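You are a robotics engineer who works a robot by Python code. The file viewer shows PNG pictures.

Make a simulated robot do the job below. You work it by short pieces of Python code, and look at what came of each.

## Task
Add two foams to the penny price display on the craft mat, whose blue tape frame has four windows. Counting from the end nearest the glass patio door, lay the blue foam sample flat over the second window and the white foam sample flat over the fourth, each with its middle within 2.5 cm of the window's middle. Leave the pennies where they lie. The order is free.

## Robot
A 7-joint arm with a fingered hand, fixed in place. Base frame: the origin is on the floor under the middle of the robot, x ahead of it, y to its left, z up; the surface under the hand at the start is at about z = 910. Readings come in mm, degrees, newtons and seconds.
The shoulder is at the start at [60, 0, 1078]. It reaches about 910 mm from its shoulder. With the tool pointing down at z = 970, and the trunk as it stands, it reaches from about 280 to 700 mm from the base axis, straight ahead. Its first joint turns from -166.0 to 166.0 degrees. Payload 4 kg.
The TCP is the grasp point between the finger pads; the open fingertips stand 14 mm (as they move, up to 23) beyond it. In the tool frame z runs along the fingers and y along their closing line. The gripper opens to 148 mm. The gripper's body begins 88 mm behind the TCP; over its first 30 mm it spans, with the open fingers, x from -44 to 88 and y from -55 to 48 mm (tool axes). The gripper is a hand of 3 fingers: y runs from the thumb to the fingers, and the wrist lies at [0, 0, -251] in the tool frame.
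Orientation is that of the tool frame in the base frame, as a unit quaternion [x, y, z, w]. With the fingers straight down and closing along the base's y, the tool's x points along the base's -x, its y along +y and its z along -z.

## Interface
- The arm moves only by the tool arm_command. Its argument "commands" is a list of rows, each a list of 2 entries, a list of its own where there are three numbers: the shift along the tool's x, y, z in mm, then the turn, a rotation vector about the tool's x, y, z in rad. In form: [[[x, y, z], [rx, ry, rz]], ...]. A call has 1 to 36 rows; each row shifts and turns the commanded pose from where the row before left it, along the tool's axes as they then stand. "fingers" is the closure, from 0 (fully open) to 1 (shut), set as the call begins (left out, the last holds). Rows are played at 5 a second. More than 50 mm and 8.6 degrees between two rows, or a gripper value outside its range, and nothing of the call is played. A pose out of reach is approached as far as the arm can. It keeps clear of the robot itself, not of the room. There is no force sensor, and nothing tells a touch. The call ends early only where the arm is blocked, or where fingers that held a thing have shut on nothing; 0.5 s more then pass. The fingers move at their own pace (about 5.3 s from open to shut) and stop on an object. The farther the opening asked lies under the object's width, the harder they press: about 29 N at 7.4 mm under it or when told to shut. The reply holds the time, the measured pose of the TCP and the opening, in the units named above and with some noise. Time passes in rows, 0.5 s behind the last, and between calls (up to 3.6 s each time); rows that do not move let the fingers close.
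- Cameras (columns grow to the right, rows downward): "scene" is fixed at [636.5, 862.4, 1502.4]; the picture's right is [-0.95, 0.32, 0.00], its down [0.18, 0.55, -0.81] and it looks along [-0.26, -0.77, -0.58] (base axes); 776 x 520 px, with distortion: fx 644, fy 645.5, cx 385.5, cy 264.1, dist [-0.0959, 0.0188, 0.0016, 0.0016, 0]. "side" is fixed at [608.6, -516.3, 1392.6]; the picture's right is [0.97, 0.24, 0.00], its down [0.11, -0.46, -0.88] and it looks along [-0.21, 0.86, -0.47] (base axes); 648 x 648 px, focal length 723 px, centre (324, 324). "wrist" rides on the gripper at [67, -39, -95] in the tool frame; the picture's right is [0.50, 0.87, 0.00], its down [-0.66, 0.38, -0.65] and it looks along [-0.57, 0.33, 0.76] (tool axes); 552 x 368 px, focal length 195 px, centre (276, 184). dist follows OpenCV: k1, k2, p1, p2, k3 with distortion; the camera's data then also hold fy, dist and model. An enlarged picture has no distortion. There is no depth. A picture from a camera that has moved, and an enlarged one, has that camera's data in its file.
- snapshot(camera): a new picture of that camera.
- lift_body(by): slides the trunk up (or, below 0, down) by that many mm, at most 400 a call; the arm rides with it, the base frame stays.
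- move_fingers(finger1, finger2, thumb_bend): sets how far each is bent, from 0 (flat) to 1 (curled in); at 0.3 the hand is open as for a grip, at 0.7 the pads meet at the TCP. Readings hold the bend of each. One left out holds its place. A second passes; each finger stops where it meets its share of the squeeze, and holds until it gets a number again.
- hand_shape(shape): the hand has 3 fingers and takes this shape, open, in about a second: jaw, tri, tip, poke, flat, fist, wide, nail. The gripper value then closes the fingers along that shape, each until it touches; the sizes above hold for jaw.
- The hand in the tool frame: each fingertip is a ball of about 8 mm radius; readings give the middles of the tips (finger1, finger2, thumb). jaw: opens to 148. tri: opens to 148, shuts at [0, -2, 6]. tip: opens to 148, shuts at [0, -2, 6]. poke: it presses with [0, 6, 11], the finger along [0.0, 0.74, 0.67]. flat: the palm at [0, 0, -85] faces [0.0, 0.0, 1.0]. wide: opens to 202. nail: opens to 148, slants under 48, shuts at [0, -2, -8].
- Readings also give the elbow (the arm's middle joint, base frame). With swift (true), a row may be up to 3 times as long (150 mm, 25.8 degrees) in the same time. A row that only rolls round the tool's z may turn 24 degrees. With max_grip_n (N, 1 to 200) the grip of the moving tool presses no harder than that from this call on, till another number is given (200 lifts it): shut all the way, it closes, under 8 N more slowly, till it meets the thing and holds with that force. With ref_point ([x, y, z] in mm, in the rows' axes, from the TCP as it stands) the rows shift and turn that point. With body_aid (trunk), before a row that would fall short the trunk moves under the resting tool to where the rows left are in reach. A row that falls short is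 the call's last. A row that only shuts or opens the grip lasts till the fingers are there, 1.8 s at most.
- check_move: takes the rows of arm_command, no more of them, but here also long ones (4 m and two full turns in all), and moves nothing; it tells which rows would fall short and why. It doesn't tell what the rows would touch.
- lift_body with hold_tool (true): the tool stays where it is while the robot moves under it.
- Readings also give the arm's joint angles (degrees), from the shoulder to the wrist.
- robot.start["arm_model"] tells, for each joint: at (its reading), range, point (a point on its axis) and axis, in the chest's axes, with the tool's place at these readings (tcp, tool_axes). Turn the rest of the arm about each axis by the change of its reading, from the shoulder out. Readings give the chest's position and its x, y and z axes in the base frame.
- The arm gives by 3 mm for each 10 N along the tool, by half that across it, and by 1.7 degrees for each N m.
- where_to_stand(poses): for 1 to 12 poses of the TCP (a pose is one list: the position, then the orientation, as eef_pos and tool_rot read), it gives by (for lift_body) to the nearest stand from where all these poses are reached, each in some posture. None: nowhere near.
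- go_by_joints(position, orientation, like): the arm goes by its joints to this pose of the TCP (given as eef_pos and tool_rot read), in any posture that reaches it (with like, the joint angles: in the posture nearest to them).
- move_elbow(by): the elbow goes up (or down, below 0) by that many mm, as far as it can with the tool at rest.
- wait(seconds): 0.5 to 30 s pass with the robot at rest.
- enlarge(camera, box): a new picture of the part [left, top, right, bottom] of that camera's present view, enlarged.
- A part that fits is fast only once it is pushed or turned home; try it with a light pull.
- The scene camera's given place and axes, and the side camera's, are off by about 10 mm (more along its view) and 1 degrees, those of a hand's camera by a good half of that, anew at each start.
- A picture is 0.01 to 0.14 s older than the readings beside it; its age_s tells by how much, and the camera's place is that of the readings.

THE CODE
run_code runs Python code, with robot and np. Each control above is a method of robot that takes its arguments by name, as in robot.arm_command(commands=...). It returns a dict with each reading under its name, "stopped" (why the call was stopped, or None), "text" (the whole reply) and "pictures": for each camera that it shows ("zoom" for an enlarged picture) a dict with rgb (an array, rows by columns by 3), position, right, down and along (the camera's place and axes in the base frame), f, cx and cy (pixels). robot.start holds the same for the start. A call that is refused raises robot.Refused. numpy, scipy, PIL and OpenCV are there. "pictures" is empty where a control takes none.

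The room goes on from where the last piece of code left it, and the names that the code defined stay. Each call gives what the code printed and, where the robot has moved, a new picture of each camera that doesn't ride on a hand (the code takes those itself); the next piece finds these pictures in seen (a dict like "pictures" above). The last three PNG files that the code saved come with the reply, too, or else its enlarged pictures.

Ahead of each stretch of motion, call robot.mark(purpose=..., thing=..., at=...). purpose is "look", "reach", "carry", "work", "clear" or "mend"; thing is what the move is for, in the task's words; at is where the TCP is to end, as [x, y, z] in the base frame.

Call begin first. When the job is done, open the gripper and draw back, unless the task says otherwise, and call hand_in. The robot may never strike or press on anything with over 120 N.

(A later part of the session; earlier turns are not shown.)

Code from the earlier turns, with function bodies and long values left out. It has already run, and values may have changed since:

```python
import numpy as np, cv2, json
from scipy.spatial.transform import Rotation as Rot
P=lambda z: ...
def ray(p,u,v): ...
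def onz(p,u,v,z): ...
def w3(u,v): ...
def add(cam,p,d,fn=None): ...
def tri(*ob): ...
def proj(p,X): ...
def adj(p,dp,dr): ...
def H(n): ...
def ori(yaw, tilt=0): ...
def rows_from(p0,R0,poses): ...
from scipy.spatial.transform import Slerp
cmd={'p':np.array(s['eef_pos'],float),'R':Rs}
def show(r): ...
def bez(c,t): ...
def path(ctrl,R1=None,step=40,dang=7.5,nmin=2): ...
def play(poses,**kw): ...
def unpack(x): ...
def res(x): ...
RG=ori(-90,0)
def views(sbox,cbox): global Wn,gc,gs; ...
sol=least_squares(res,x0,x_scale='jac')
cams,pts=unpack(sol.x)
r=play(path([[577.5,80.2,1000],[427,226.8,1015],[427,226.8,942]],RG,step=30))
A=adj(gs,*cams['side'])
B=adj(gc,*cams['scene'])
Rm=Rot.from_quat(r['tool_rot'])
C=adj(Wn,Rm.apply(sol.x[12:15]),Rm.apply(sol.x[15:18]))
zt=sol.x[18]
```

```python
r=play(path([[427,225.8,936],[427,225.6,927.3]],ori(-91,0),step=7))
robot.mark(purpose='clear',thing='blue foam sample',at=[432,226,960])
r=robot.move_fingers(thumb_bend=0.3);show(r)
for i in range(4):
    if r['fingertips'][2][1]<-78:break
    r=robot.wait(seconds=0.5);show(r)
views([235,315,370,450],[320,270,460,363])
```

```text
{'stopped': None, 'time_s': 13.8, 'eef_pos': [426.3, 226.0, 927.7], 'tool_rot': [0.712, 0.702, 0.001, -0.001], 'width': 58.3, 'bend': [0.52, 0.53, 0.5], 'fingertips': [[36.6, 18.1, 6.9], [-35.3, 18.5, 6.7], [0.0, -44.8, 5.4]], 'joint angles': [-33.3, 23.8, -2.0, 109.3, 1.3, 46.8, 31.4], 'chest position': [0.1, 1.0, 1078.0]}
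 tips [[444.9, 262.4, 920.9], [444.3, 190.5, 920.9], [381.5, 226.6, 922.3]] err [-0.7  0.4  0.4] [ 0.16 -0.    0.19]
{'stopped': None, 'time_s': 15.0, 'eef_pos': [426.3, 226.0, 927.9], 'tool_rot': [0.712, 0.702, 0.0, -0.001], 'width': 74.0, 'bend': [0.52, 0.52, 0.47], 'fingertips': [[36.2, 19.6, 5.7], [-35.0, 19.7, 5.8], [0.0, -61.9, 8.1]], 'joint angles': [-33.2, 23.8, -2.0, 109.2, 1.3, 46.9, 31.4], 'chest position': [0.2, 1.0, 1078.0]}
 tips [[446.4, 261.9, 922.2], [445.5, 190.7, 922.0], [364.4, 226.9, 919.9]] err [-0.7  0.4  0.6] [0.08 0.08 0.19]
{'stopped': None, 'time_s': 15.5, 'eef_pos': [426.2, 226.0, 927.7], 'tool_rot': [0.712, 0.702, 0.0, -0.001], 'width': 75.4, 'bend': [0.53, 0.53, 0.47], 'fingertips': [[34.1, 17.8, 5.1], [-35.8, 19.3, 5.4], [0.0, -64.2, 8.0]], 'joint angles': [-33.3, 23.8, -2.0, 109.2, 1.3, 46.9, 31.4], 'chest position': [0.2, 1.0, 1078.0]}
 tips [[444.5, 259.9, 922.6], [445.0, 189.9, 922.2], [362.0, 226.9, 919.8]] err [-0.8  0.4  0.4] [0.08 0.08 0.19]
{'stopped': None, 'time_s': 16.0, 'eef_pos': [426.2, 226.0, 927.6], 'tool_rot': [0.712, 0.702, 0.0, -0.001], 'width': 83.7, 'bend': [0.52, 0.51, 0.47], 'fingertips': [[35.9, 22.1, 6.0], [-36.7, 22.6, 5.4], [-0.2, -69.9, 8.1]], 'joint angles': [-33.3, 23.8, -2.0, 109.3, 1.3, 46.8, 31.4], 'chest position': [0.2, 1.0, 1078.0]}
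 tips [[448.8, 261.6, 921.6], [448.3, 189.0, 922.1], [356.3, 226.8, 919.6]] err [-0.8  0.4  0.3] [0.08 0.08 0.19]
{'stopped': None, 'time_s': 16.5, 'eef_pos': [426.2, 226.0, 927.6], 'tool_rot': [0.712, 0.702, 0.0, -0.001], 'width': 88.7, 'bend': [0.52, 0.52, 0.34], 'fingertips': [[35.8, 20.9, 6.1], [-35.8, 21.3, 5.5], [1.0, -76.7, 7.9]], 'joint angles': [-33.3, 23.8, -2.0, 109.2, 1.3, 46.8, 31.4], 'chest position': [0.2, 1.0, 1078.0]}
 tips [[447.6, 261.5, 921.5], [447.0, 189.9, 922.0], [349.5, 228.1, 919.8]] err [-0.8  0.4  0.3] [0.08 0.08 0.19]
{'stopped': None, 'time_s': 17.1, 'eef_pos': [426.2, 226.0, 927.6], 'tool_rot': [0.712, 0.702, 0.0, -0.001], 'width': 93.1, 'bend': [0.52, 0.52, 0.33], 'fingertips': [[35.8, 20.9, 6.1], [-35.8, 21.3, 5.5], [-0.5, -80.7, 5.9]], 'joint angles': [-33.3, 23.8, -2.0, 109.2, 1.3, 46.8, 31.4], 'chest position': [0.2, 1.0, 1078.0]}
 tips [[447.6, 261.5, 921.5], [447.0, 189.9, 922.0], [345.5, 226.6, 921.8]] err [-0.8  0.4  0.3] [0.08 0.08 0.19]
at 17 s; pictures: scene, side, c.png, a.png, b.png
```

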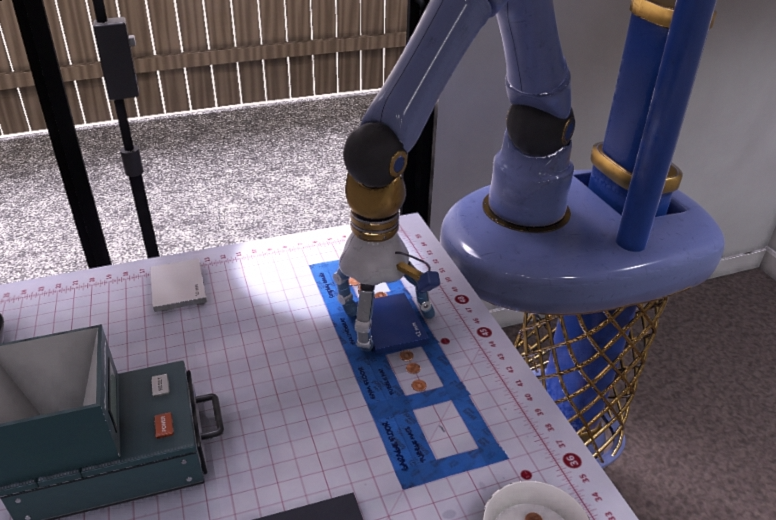

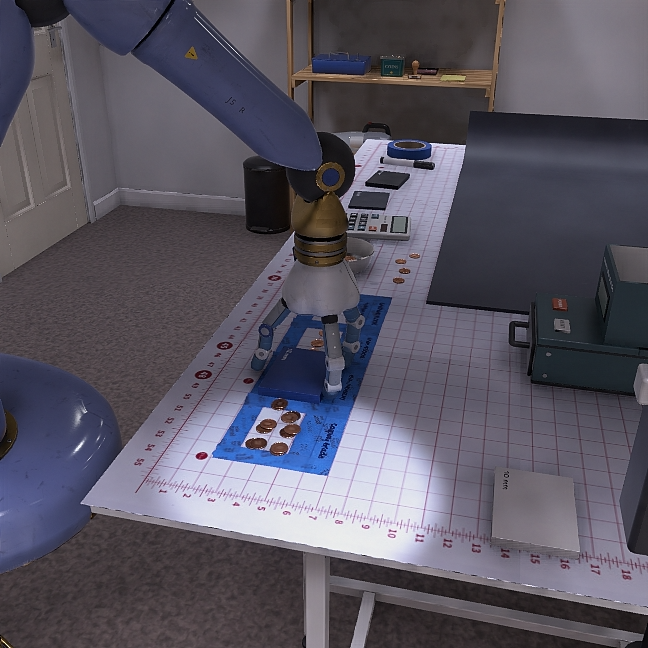

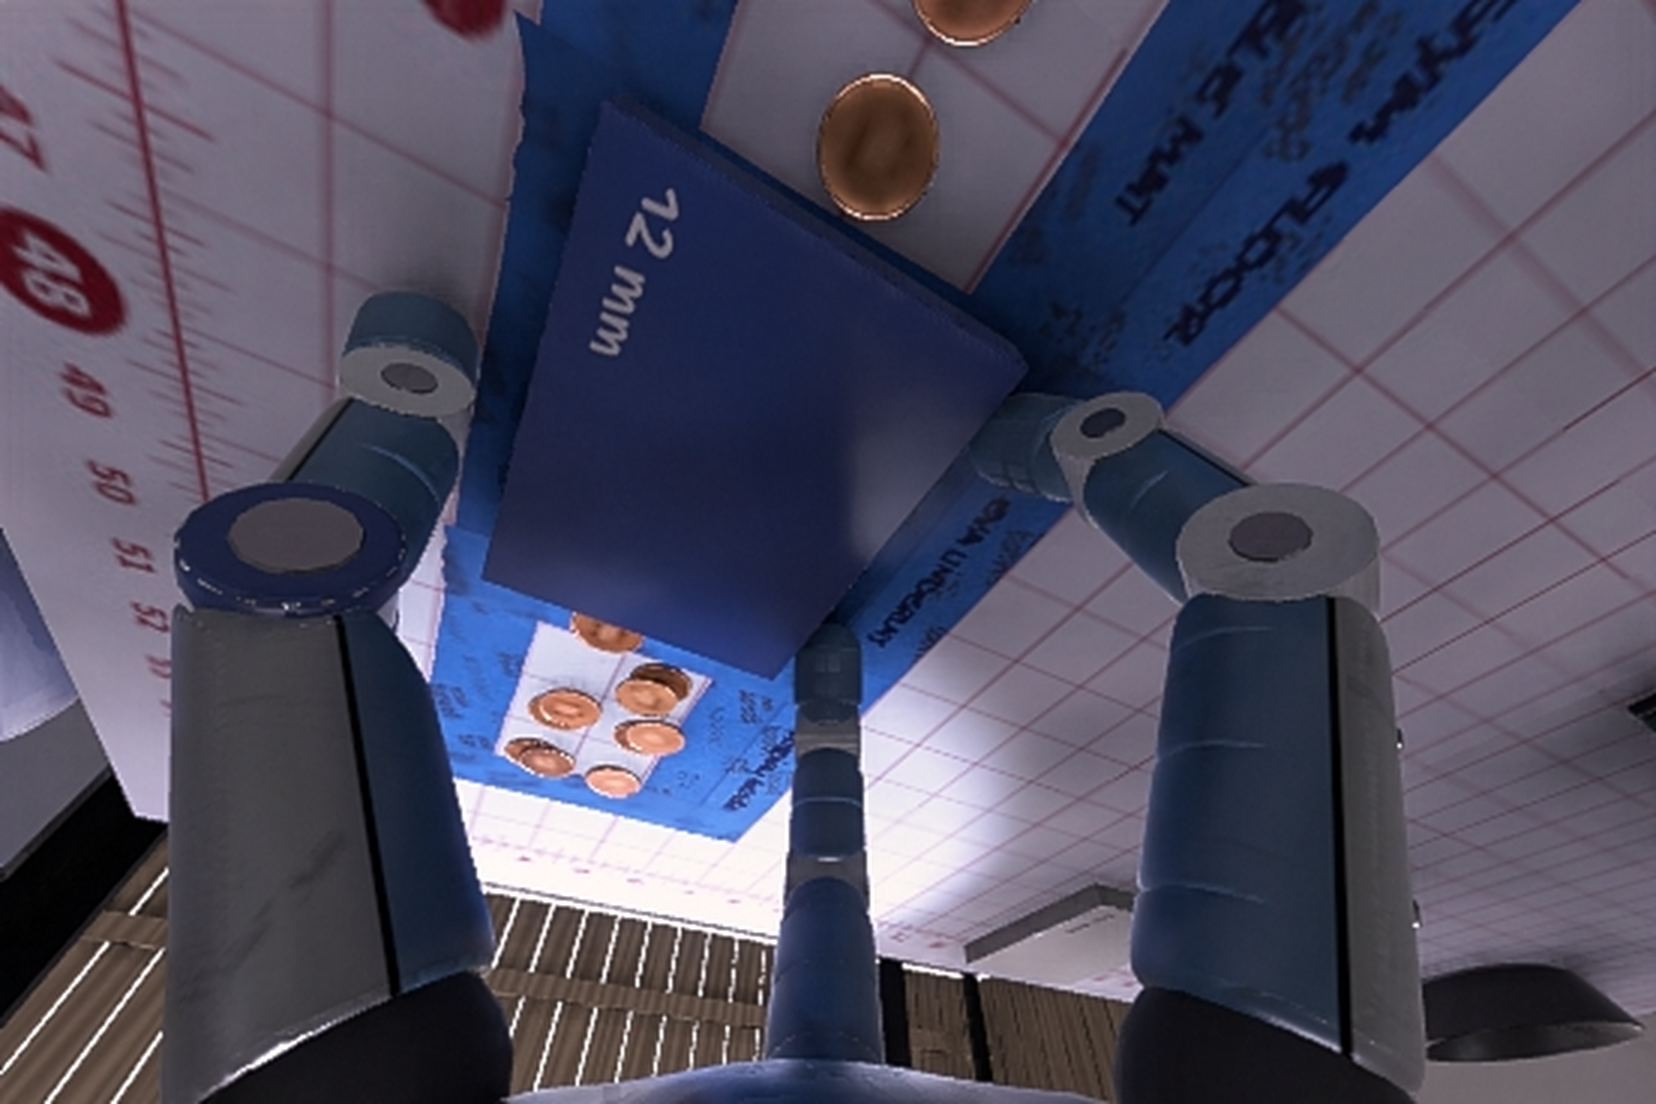

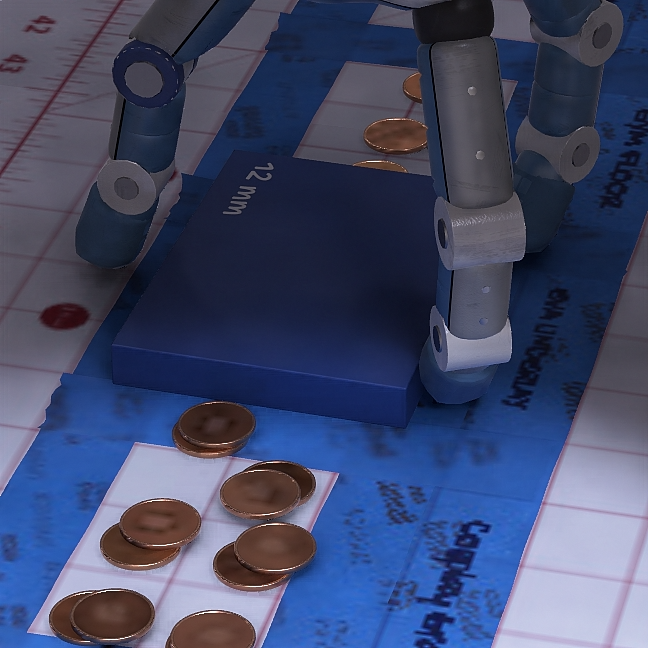

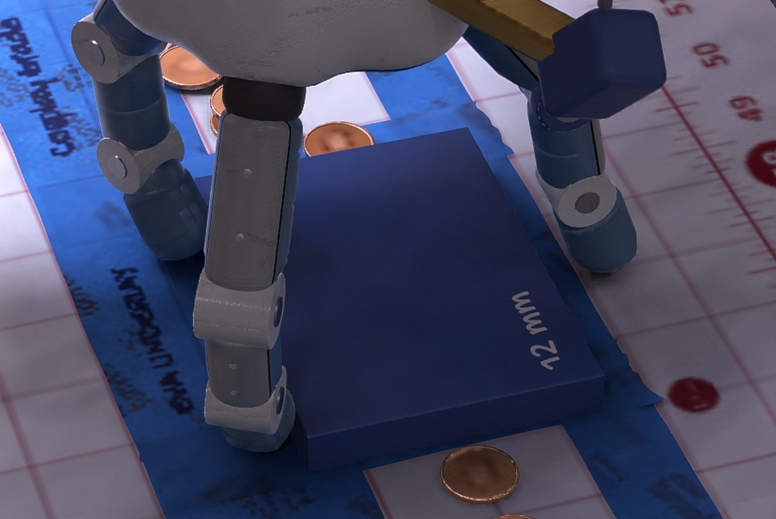

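```python
sv=dict(cmd)
first=[(np.array([431,225.6,931.]),cmd['R']),(np.array([432,225.6,943.]),cmd['R'])]
cmd['p']=first[-1][0]
def path2(ctrl,R1,step=38):
    c=[cmd['p']]+list(ctrl)
    T=np.linspace(0,1,300);Q=np.array([bez(c,t) for t in T]);L=np.r_[0,np.cumsum(np.linalg.norm(np.diff(Q,axis=0),axis=1))]
    n=int(np.ceil(1.4*L[-1]/step));sl=Slerp([0,1],Rot.concatenate([cmd['R'],R1]));out=[]
    for i in range(1,n+1):
        t=i/n;u=3*t*t-2*t**3+0.55*(t**3-2*t*t+t)
        out.append((bez(c,np.interp(u*L[-1],L,T)),sl(min(u,1.0))))
    return out
pw=first+path2([[433,225,1020],[660,50,1000],[708,46.5,950]],RG)
cmd.update(sv)
c=robot.check_move(commands=rows_from(cmd['p'],cmd['R'],pw+[([708,46.5,926],RG),([706,46.5,960],RG)]));print(c['text'])
print(robot.where_to_stand(poses=[[708,46.5,z]+RG.as_quat().tolist() for z in (926,960)])['text'])
print(np.array([p for p,_ in pw]).round(0))
```

```text
every row is in reach
fingertips at the last pose, as now bent (base frame): [[726.0, 83.0, 953.0], [726.0, 11.0, 953.0], [624.0, 47.0, 953.0]]
by: None
[[431. 226. 931.]
 [432. 226. 943.]
 [436. 222. 959.]
 [450. 212. 974.]
 [471. 196. 984.]
 [496. 178. 991.]
 [523. 158. 994.]
 [552. 138. 994.]
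 [581. 118. 992.]
 [609.  99. 989.]
 [636.  82. 983.]
 [660.  67. 976.]
 [680.  56. 968.]
 [695.  50. 960.]
 [705.  47. 953.]
 [708.  46. 950.]]
at 17 s; pictures: scene, side
```

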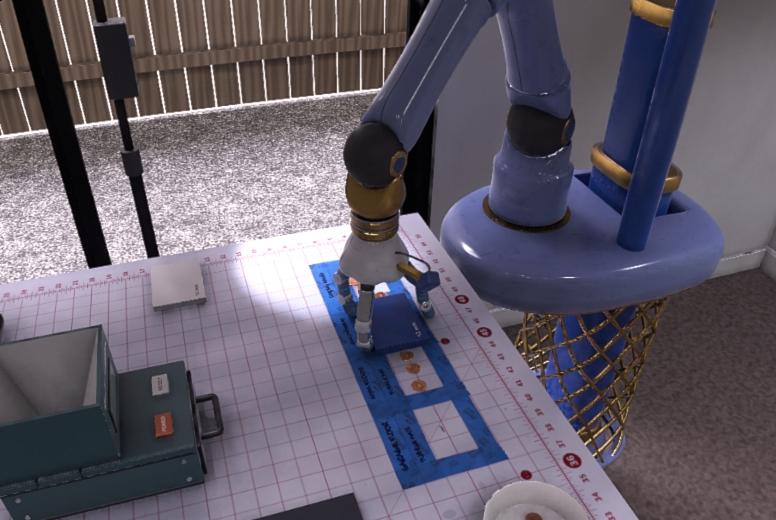

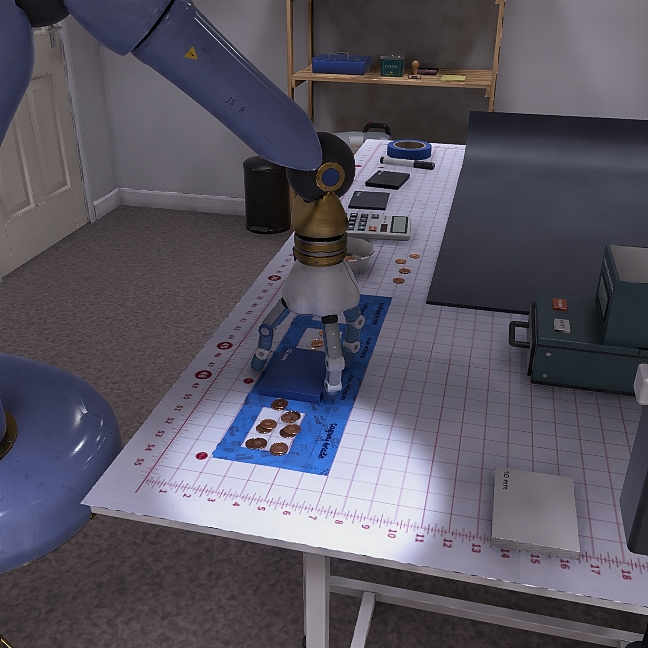

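```python
robot.mark(purpose='reach',thing='white foam sample',at=[708,46.5,925])
r=play(pw)
views([465,440,600,575],[110,230,250,323])
```

```text
{'stopped': None, 'time_s': 20.7, 'eef_pos': [707.3, 47.9, 948.5], 'tool_rot': [0.706, 0.708, 0.0, -0.003], 'width': 99.5, 'bend': [0.52, 0.52, 0.3], 'fingertips': [[35.8, 20.9, 6.1], [-35.8, 21.3, 5.5], [-0.2, -88.5, 4.1]], 'joint angles': [-5.1, 67.6, -4.6, 24.3, 4.5, 88.5, 3.0], 'chest position': [0.3, 1.0, 1078.0]}
 tips [[728.1, 83.8, 942.5], [728.7, 12.2, 942.8], [618.8, 47.5, 944.8]] err [-0.7  1.4 -1.5] [0.24 0.24 0.16]
at 21 s; pictures: scene, side, c.png, a.png, b.png
```

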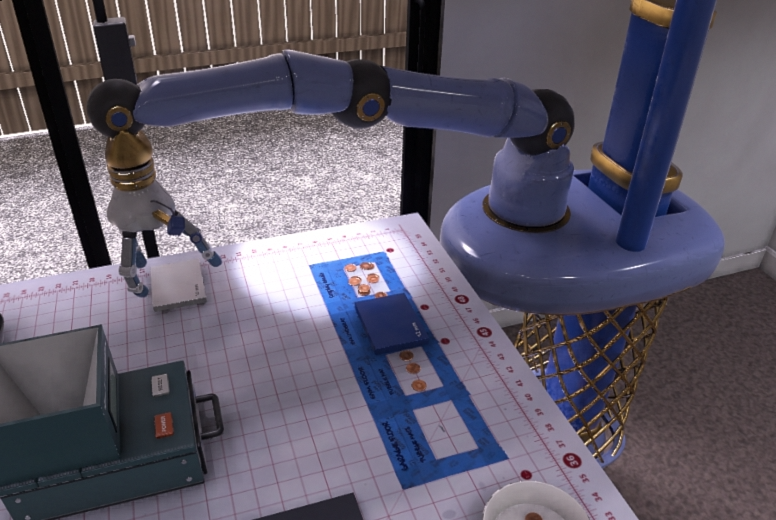

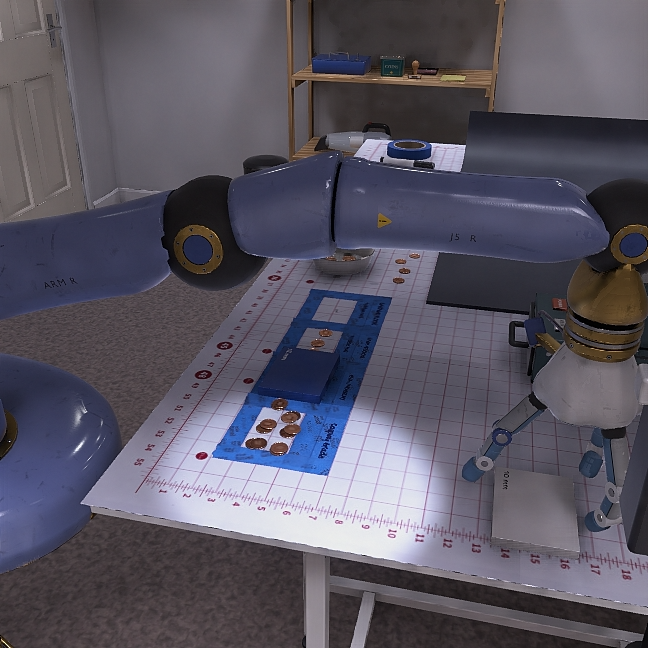

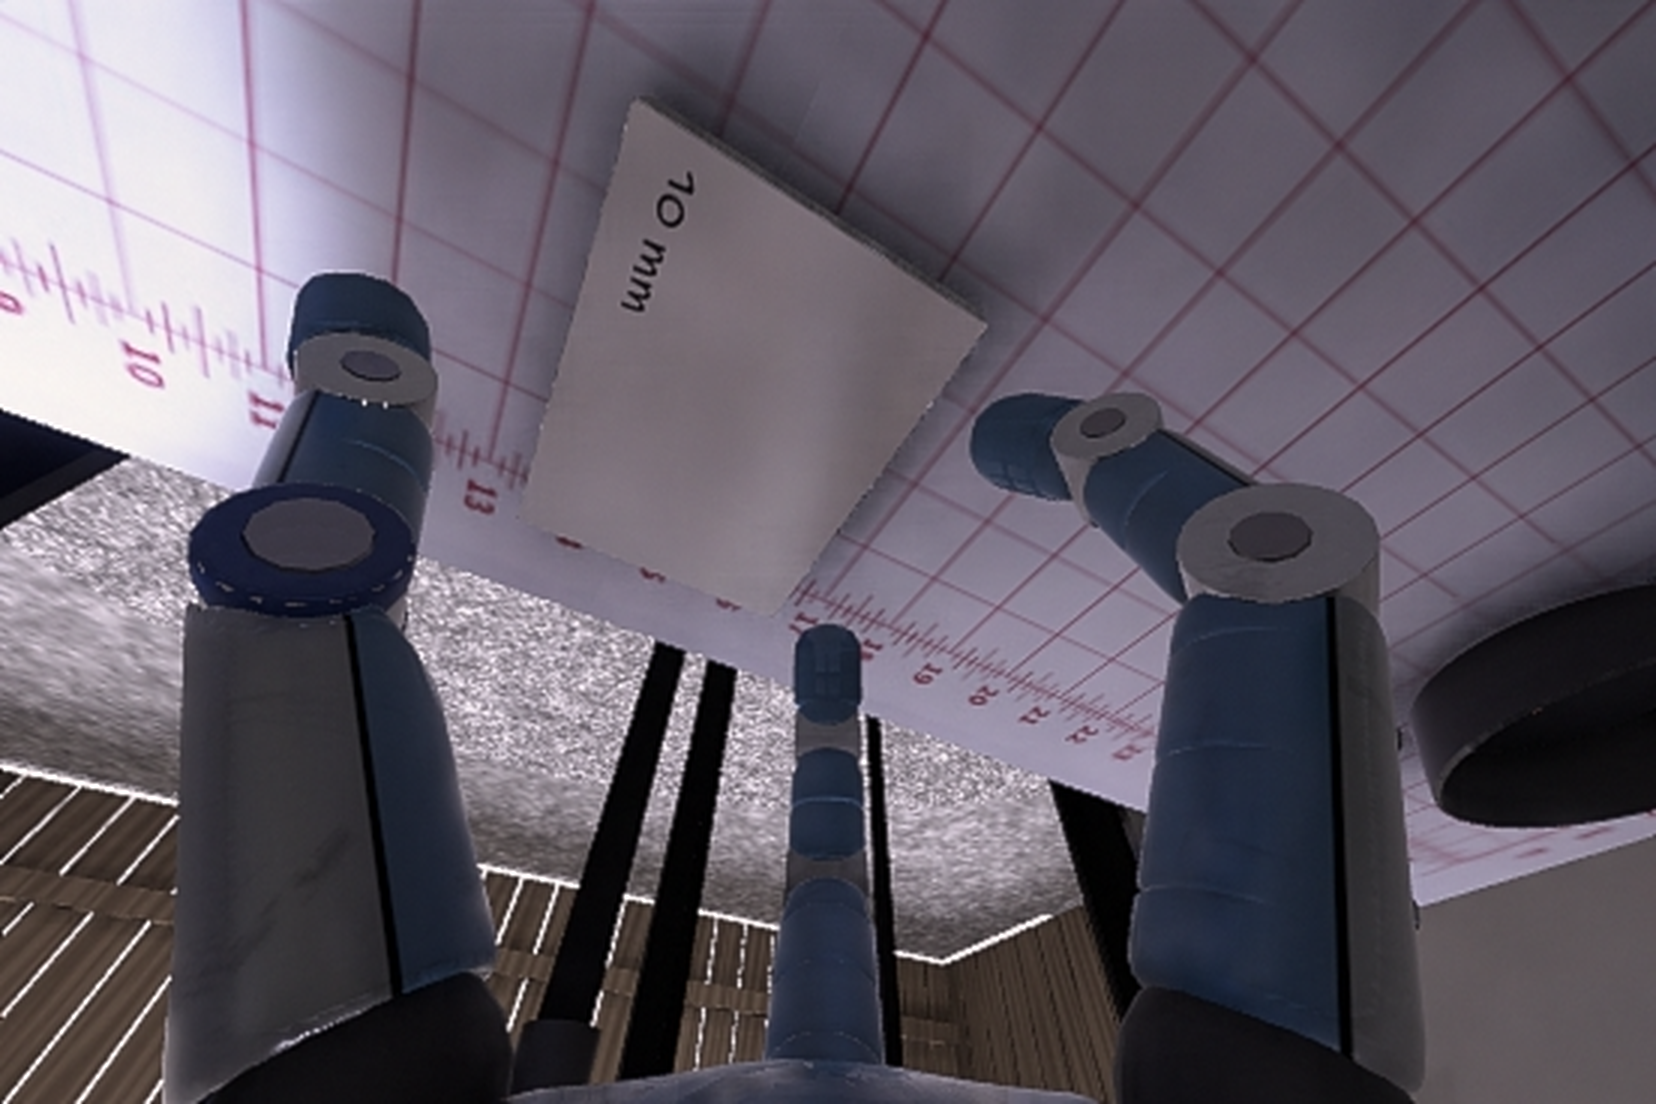

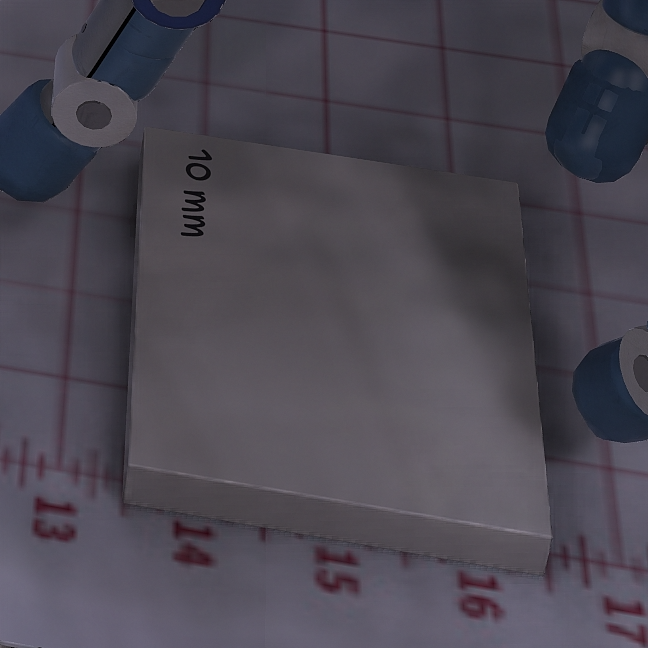

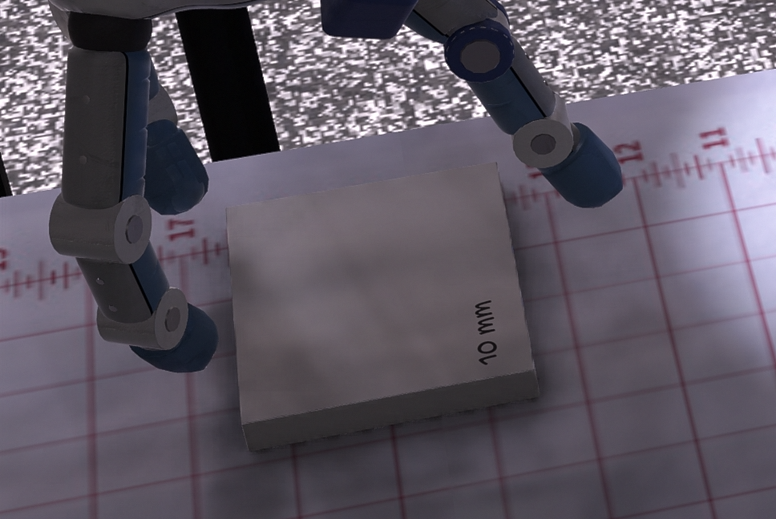

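```python
def cal():
    global A,B,C
    A=adj(gs,*cams['side']);B=adj(gc,*cams['scene'])
    Rm=Rot.from_quat(r['tool_rot']);C=adj(Wn,Rm.apply(sol.x[12:15]),Rm.apply(sol.x[15:18]))
cal()
for uv in [(635,99),(986,326),(773,619),(521,519)]: print(onz(C,*w3(*uv),zt+10))
print(tri((A,518,183),(B,242,424),(C,*w3(986,326))),tri((A,143,127),(B,535,369),(C,*w3(635,99))))
```

```text
[643.71896963  95.09301002 921.34079068]
[718.0167431   95.01286581 921.34079068]
[718.70688613  -5.73557007 921.34079068]
[644.52709718  -5.1080823  921.34079068]
(array([718.31602156,  96.01044236, 921.33454278]), [np.float64(0.7611296877406013), np.float64(0.8931328146324061), np.float64(1.0405138696236929)]) (array([643.04756226,  95.82086354, 921.18684946]), [np.float64(0.8246396466278373), np.float64(0.5983388173208156), np.float64(0.9877065204266736)])
at 21 s; pictures: none, as the robot has not moved
```

```python
r=play(path([[708,44.8,938],[707.7,44.7,926.7]],RG,step=10))
r=robot.move_fingers(thumb_bend=0.43);show(r)
for i in range(4):
    y=r['fingertips'][2][1]
    if y>-62:break
    r=robot.wait(seconds=0.5);show(r)
    if abs(r['fingertips'][2][1]-y)<1:break
views([465,440,600,575],[110,230,250,323])
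```

```text
{'stopped': None, 'time_s': 21.8, 'eef_pos': [707.9, 47.4, 924.9], 'tool_rot': [0.706, 0.708, 0.0, -0.002], 'width': 99.5, 'bend': [0.52, 0.52, 0.3], 'fingertips': [[35.8, 20.9, 6.1], [-35.8, 21.3, 5.5], [-0.2, -88.5, 4.1]], 'joint angles': [-5.2, 67.8, -4.5, 28.0, 4.4, 84.5, 2.8], 'chest position': [0.2, 1.0, 1078.0]}
 tips [[728.7, 83.3, 918.8], [729.3, 11.7, 919.2], [619.4, 47.0, 921.0]] err [ 0.2  2.7 -1.8] [0.16 0.16 0.16]
{'stopped': None, 'time_s': 23.0, 'eef_pos': [707.9, 47.4, 925.0], 'tool_rot': [0.706, 0.708, 0.0, -0.001], 'width': 91.7, 'bend': [0.52, 0.52, 0.34], 'fingertips': [[35.8, 20.9, 6.1], [-35.8, 21.3, 5.5], [0.1, -78.9, 5.2]], 'joint angles': [-5.2, 67.7, -4.6, 28.1, 4.4, 84.5, 2.9], 'chest position': [0.2, 1.0, 1078.0]}
 tips [[728.7, 83.3, 918.9], [729.3, 11.7, 919.4], [629.0, 47.3, 919.9]] err [ 0.2  2.7 -1.7] [0.08 0.08 0.16]
{'stopped': None, 'time_s': 23.5, 'eef_pos': [707.9, 47.4, 924.8], 'tool_rot': [0.706, 0.708, 0.0, -0.002], 'width': 85.7, 'bend': [0.52, 0.53, 0.43], 'fingertips': [[35.8, 20.9, 6.1], [-35.9, 19.3, 4.8], [0.1, -72.6, 6.7]], 'joint angles': [-5.2, 67.7, -4.5, 28.1, 4.4, 84.5, 2.8], 'chest position': [0.2, 1.0, 1078.0]}
 tips [[728.7, 83.3, 918.7], [727.3, 11.6, 919.8], [635.3, 47.3, 918.3]] err [ 0.2  2.7 -1.9] [0.16 0.16 0.16]
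{'stopped': None, 'time_s': 24.1, 'eef_pos': [707.8, 47.4, 925.1], 'tool_rot': [0.707, 0.707, -0.001, -0.001], 'width': 78.0, 'bend': [0.52, 0.52, 0.42], 'fingertips': [[36.3, 22.7, 5.6], [-35.6, 22.5, 6.2], [0.3, -64.2, 5.6]], 'joint angles': [-5.2, 67.7, -4.6, 28.1, 4.4, 84.5, 2.9], 'chest position': [0.2, 1.0, 1078.0]}
 tips [[730.5, 83.7, 919.4], [730.3, 11.8, 918.8], [643.6, 47.7, 919.7]] err [ 0.1  2.7 -1.6] [0.   0.16 0.  ]
{'stopped': None, 'time_s': 24.6, 'eef_pos': [707.9, 47.5, 924.9], 'tool_rot': [0.706, 0.708, 0.0, -0.002], 'width': 72.0, 'bend': [0.52, 0.52, 0.44], 'fingertips': [[36.3, 22.7, 5.6], [-36.0, 20.7, 5.6], [-0.4, -57.7, 6.6]], 'joint angles': [-5.2, 67.7, -4.5, 28.1, 4.4, 84.5, 2.8], 'chest position': [0.2, 1.0, 1078.0]}
 tips [[730.5, 83.9, 919.3], [728.7, 11.6, 919.1], [650.2, 47.0, 918.5]] err [ 0.2  2.8 -1.8] [0.16 0.16 0.16]
at 25 s; pictures: scene, side, c.png, a.png, b.png
```

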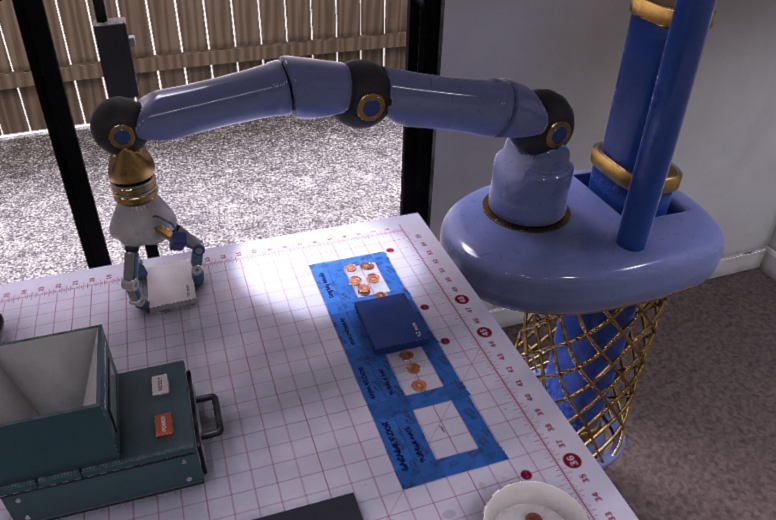

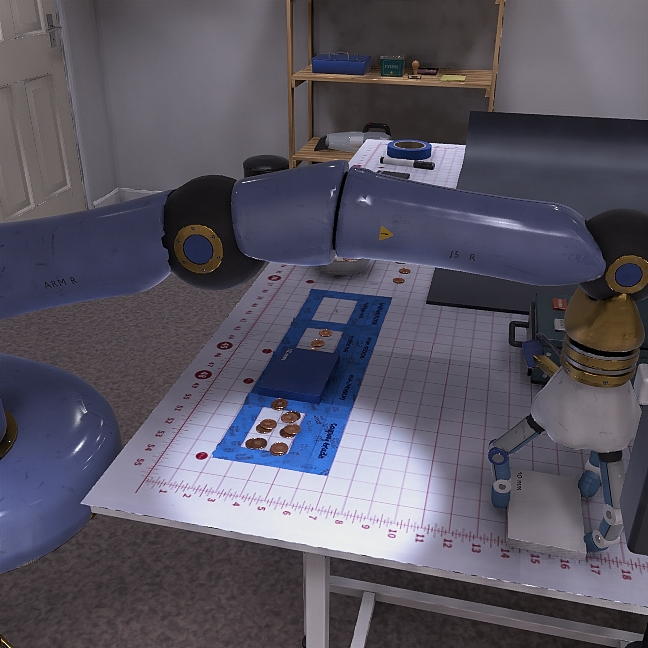

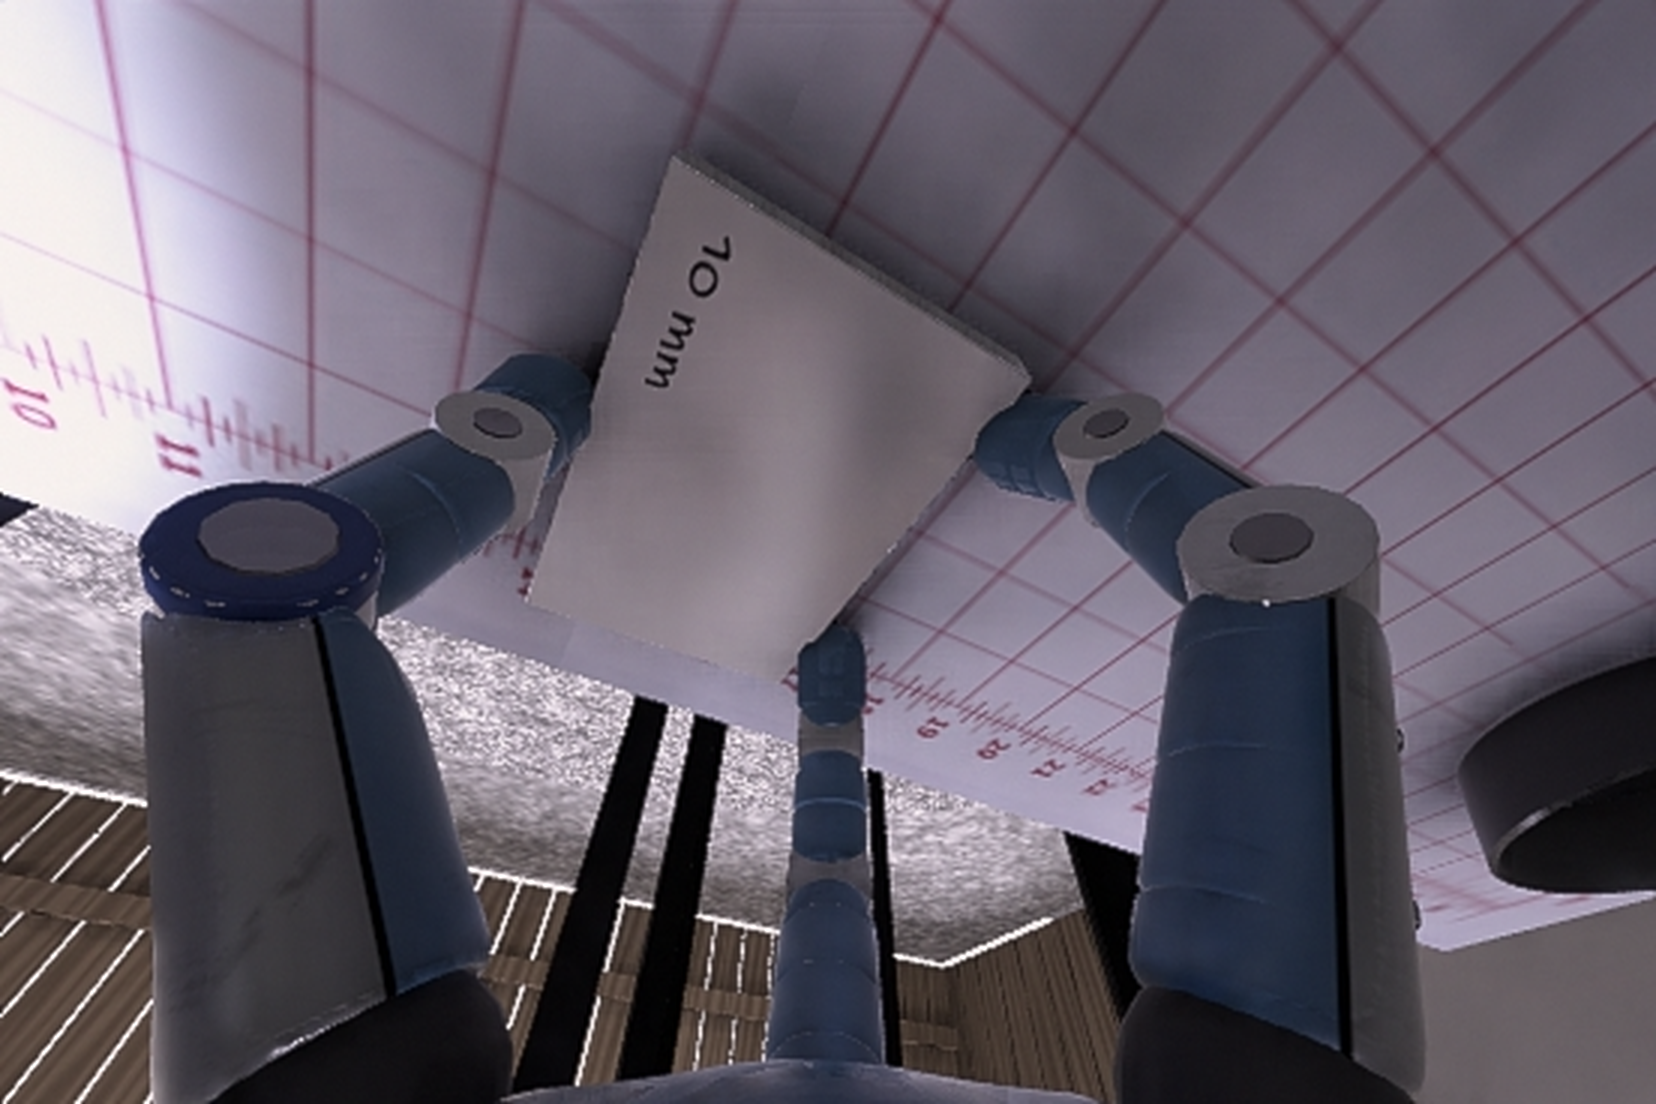

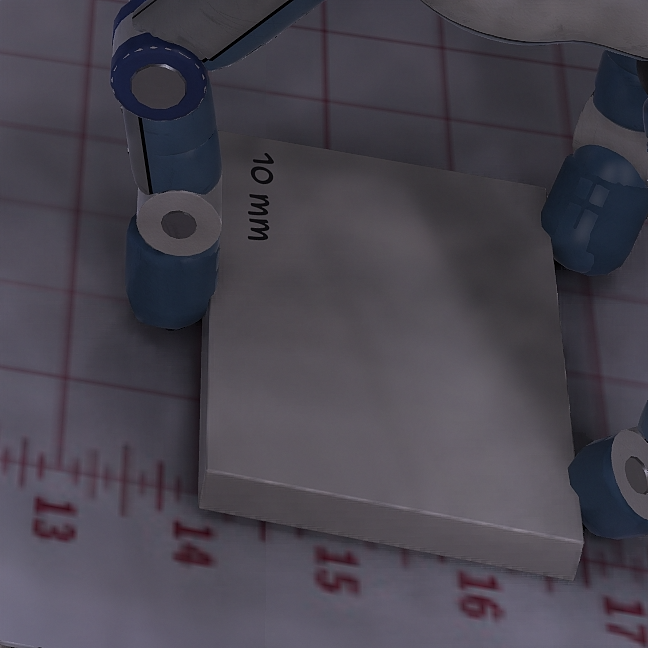

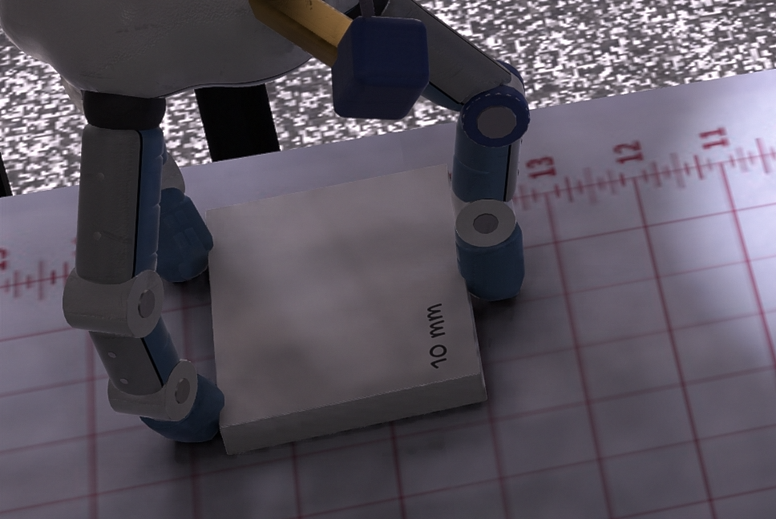

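```python
robot.mark(purpose='carry',thing='white foam sample',at=[426.5,421,926])
pw=path([[707,44.7,1010],[560,110,1000],[426.5,420.5,1020],[426.5,420.5,940]],RG,step=40)
print(np.array([p for p,_ in pw]).round(0).tolist())
c=robot.check_move(commands=rows_from(cmd['p'],cmd['R'],pw));print(c['text'])
if 'every row is in reach' in c['text']:
    r=play(pw)
    views([270,245,390,365],[360,360,530,473])
```

```text
[[708.0, 45.0, 931.0], [706.0, 46.0, 941.0], [698.0, 50.0, 956.0], [684.0, 60.0, 970.0], [664.0, 76.0, 981.0], [642.0, 96.0, 988.0], [618.0, 121.0, 994.0], [594.0, 149.0, 997.0], [570.0, 179.0, 999.0], [547.0, 210.0, 1000.0], [525.0, 243.0, 999.0], [504.0, 275.0, 997.0], [485.0, 307.0, 994.0], [469.0, 336.0, 990.0], [454.0, 364.0, 983.0], [442.0, 387.0, 976.0], [433.0, 405.0, 966.0], [428.0, 417.0, 954.0], [427.0, 420.0, 944.0], [426.0, 420.0, 940.0]]
every row is in reach
fingertips at the last pose, as now bent (base frame): [[447.0, 457.0, 934.0], [447.0, 385.0, 933.0], [368.0, 421.0, 934.0]]
{'stopped': None, 'time_s': 29.0, 'eef_pos': [425.9, 422.6, 938.7], 'tool_rot': [0.707, 0.707, 0.0, 0.001], 'width': 71.2, 'bend': [0.52, 0.52, 0.44], 'fingertips': [[35.8, 21.1, 6.2], [-36.0, 20.7, 5.6], [-0.4, -57.7, 6.6]], 'joint angles': [-50.3, 42.1, -2.0, 74.9, 1.7, 63.0, 47.9], 'chest position': [0.2, 1.1, 1077.6]}
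 tips [[447.0, 458.4, 932.5], [446.6, 386.6, 933.2], [368.2, 422.2, 932.0]] err [-0.6  2.1 -1.3] [-0.08 -0.08 -0.  ]
at 29 s; pictures: scene, side, c.png, a.png, b.png
```

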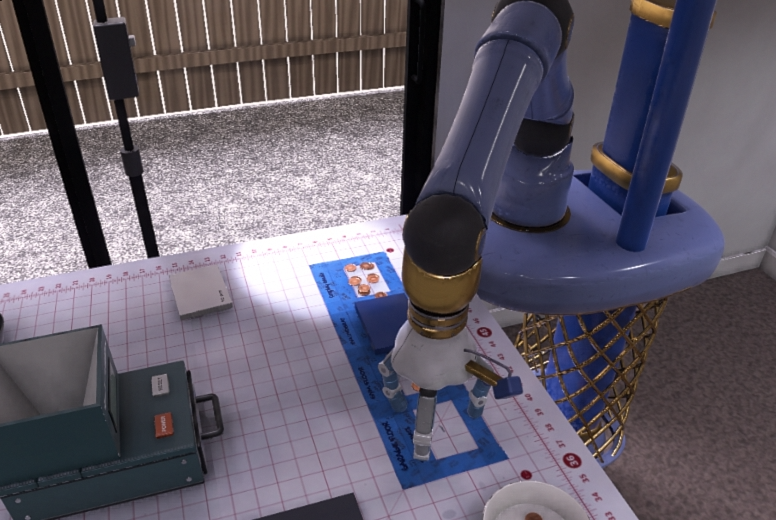

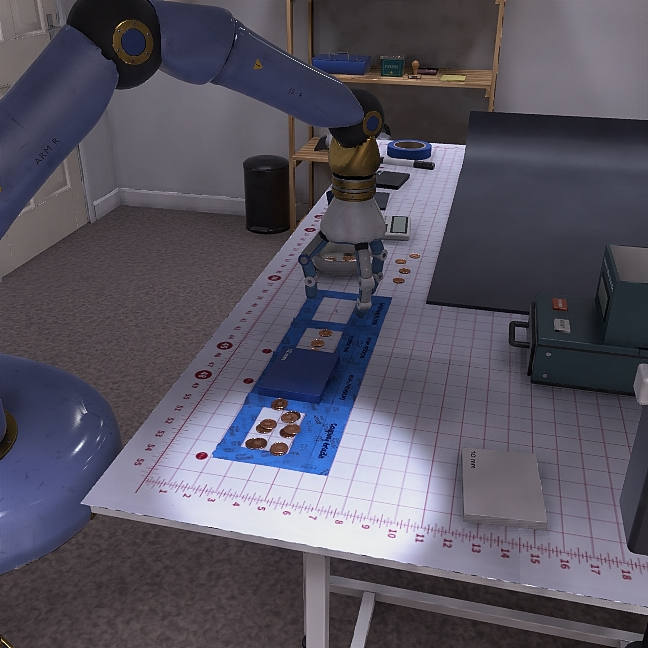

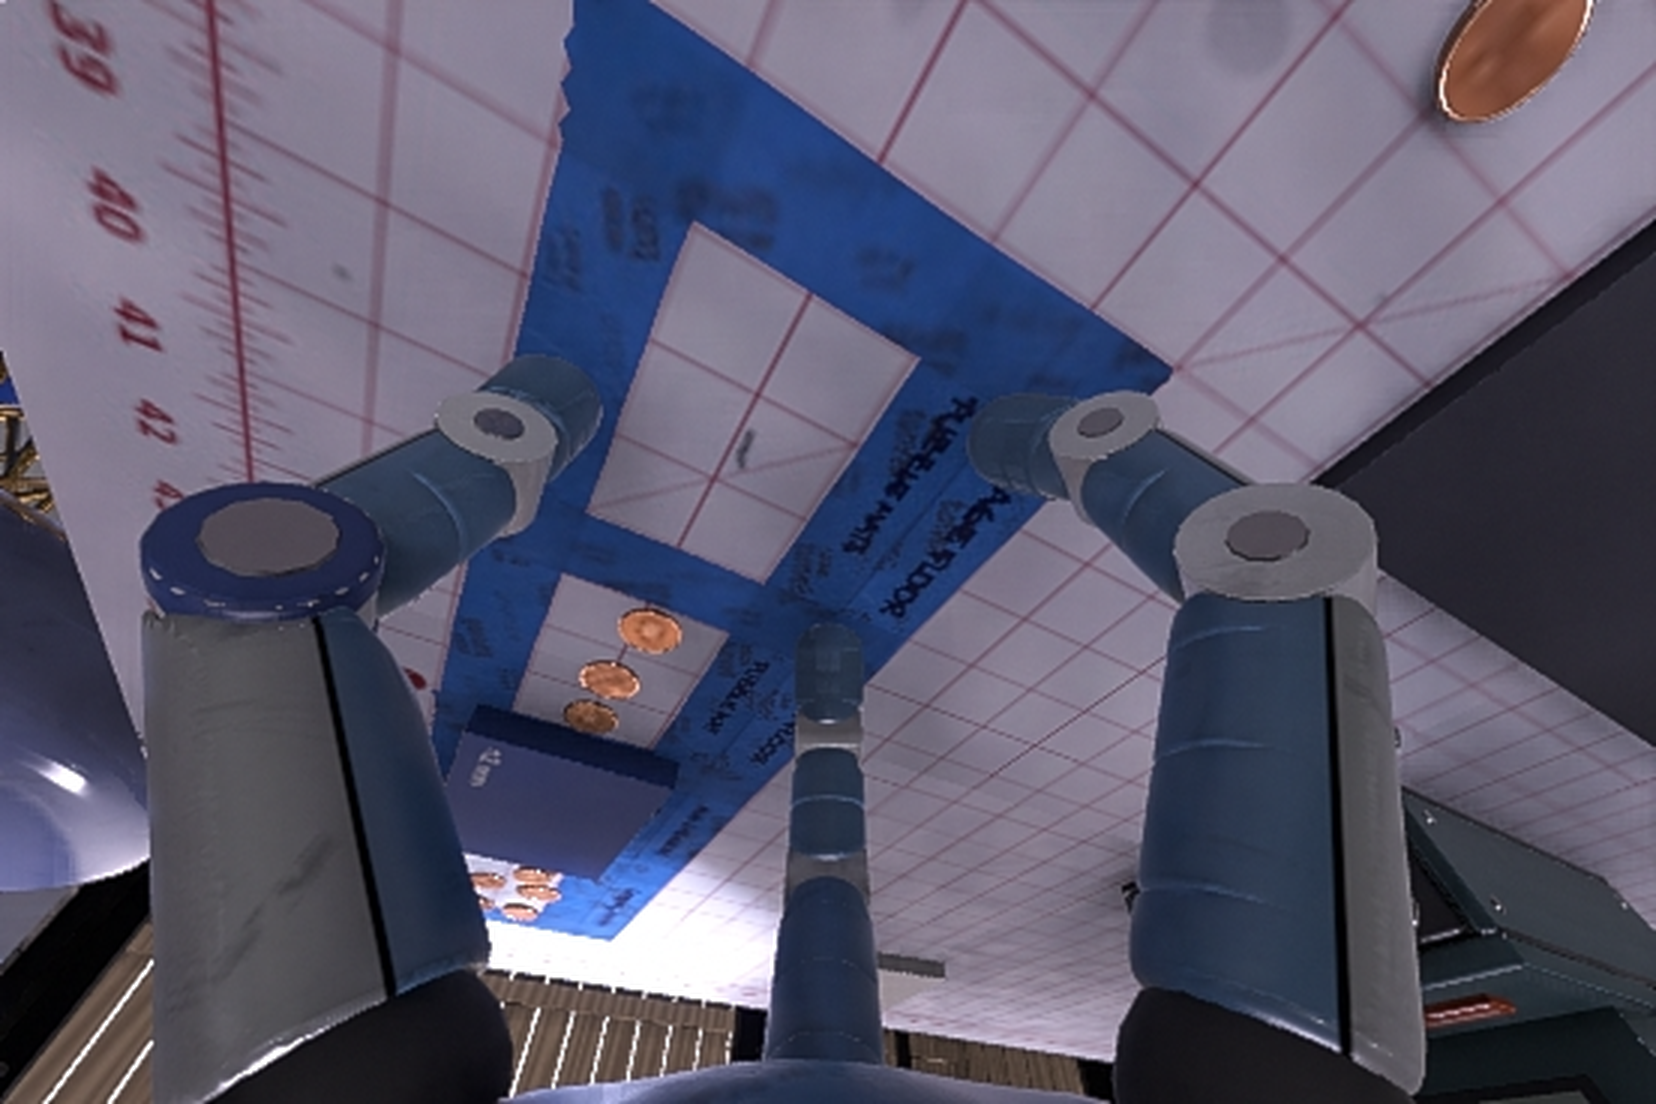

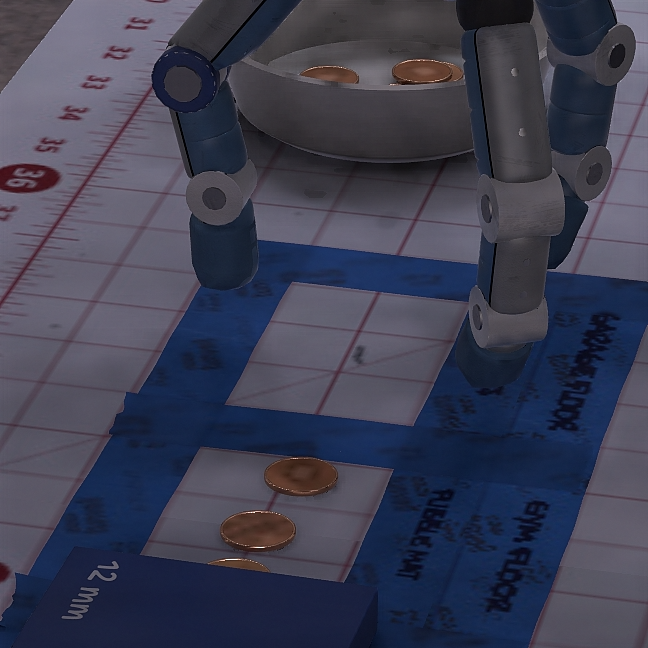

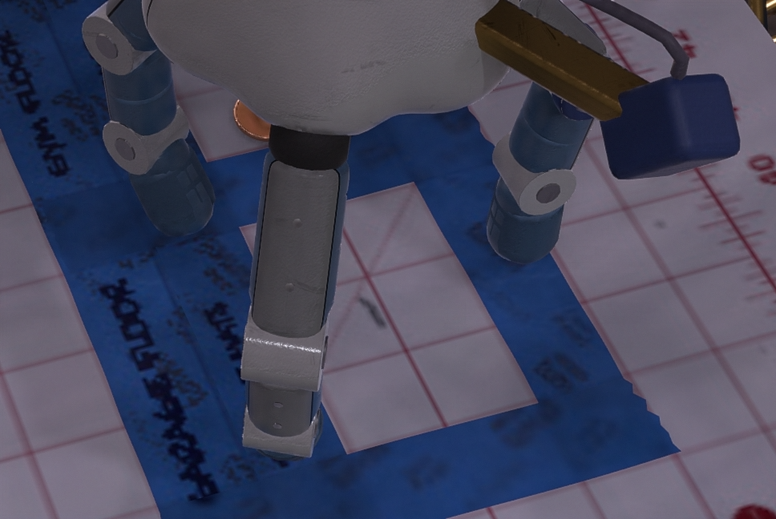

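```python
Ao=adj(P(robot.enlarge(camera='side',box=[465,440,600,575])),*cams['side']);Bo=adj(P(robot.enlarge(camera='scene',box=[110,230,250,323])),*cams['scene'])
for n,a,b in [('thumb',(170,283),(490,265)),('f1',(592,225),(188,408)),('f2',(619,488),(180,249)),('foam pm',(583,541),(208,212)),('foam mm',(208,469),(449,168))]:
    X,e=tri((Ao,*a),(Bo,*b));print(n,X.round(1),np.round(e,1),'mm/px',np.round([(X-q['position'])@q['along']/q['f'] for q in (Ao,Bo)],3))
views([435,420,570,555],[135,240,275,333])
```

```text
thumb [649.7  47.2 922.4] [0.4 0.4] mm/px [0.198 0.28 ]
f1 [732.   86.7 921.8] [0.2 0.2] mm/px [0.203 0.265]
f2 [731.8  11.9 921.2] [0.3 0.3] mm/px [0.185 0.282]
foam pm [724.   -3.9 921.5] [0. 0.] mm/px [0.181 0.286]
foam mm [657.2  -3.7 922.9] [0.3 0.3] mm/px [0.185 0.291]
at 29 s; pictures: c.png, a.png, b.png
```

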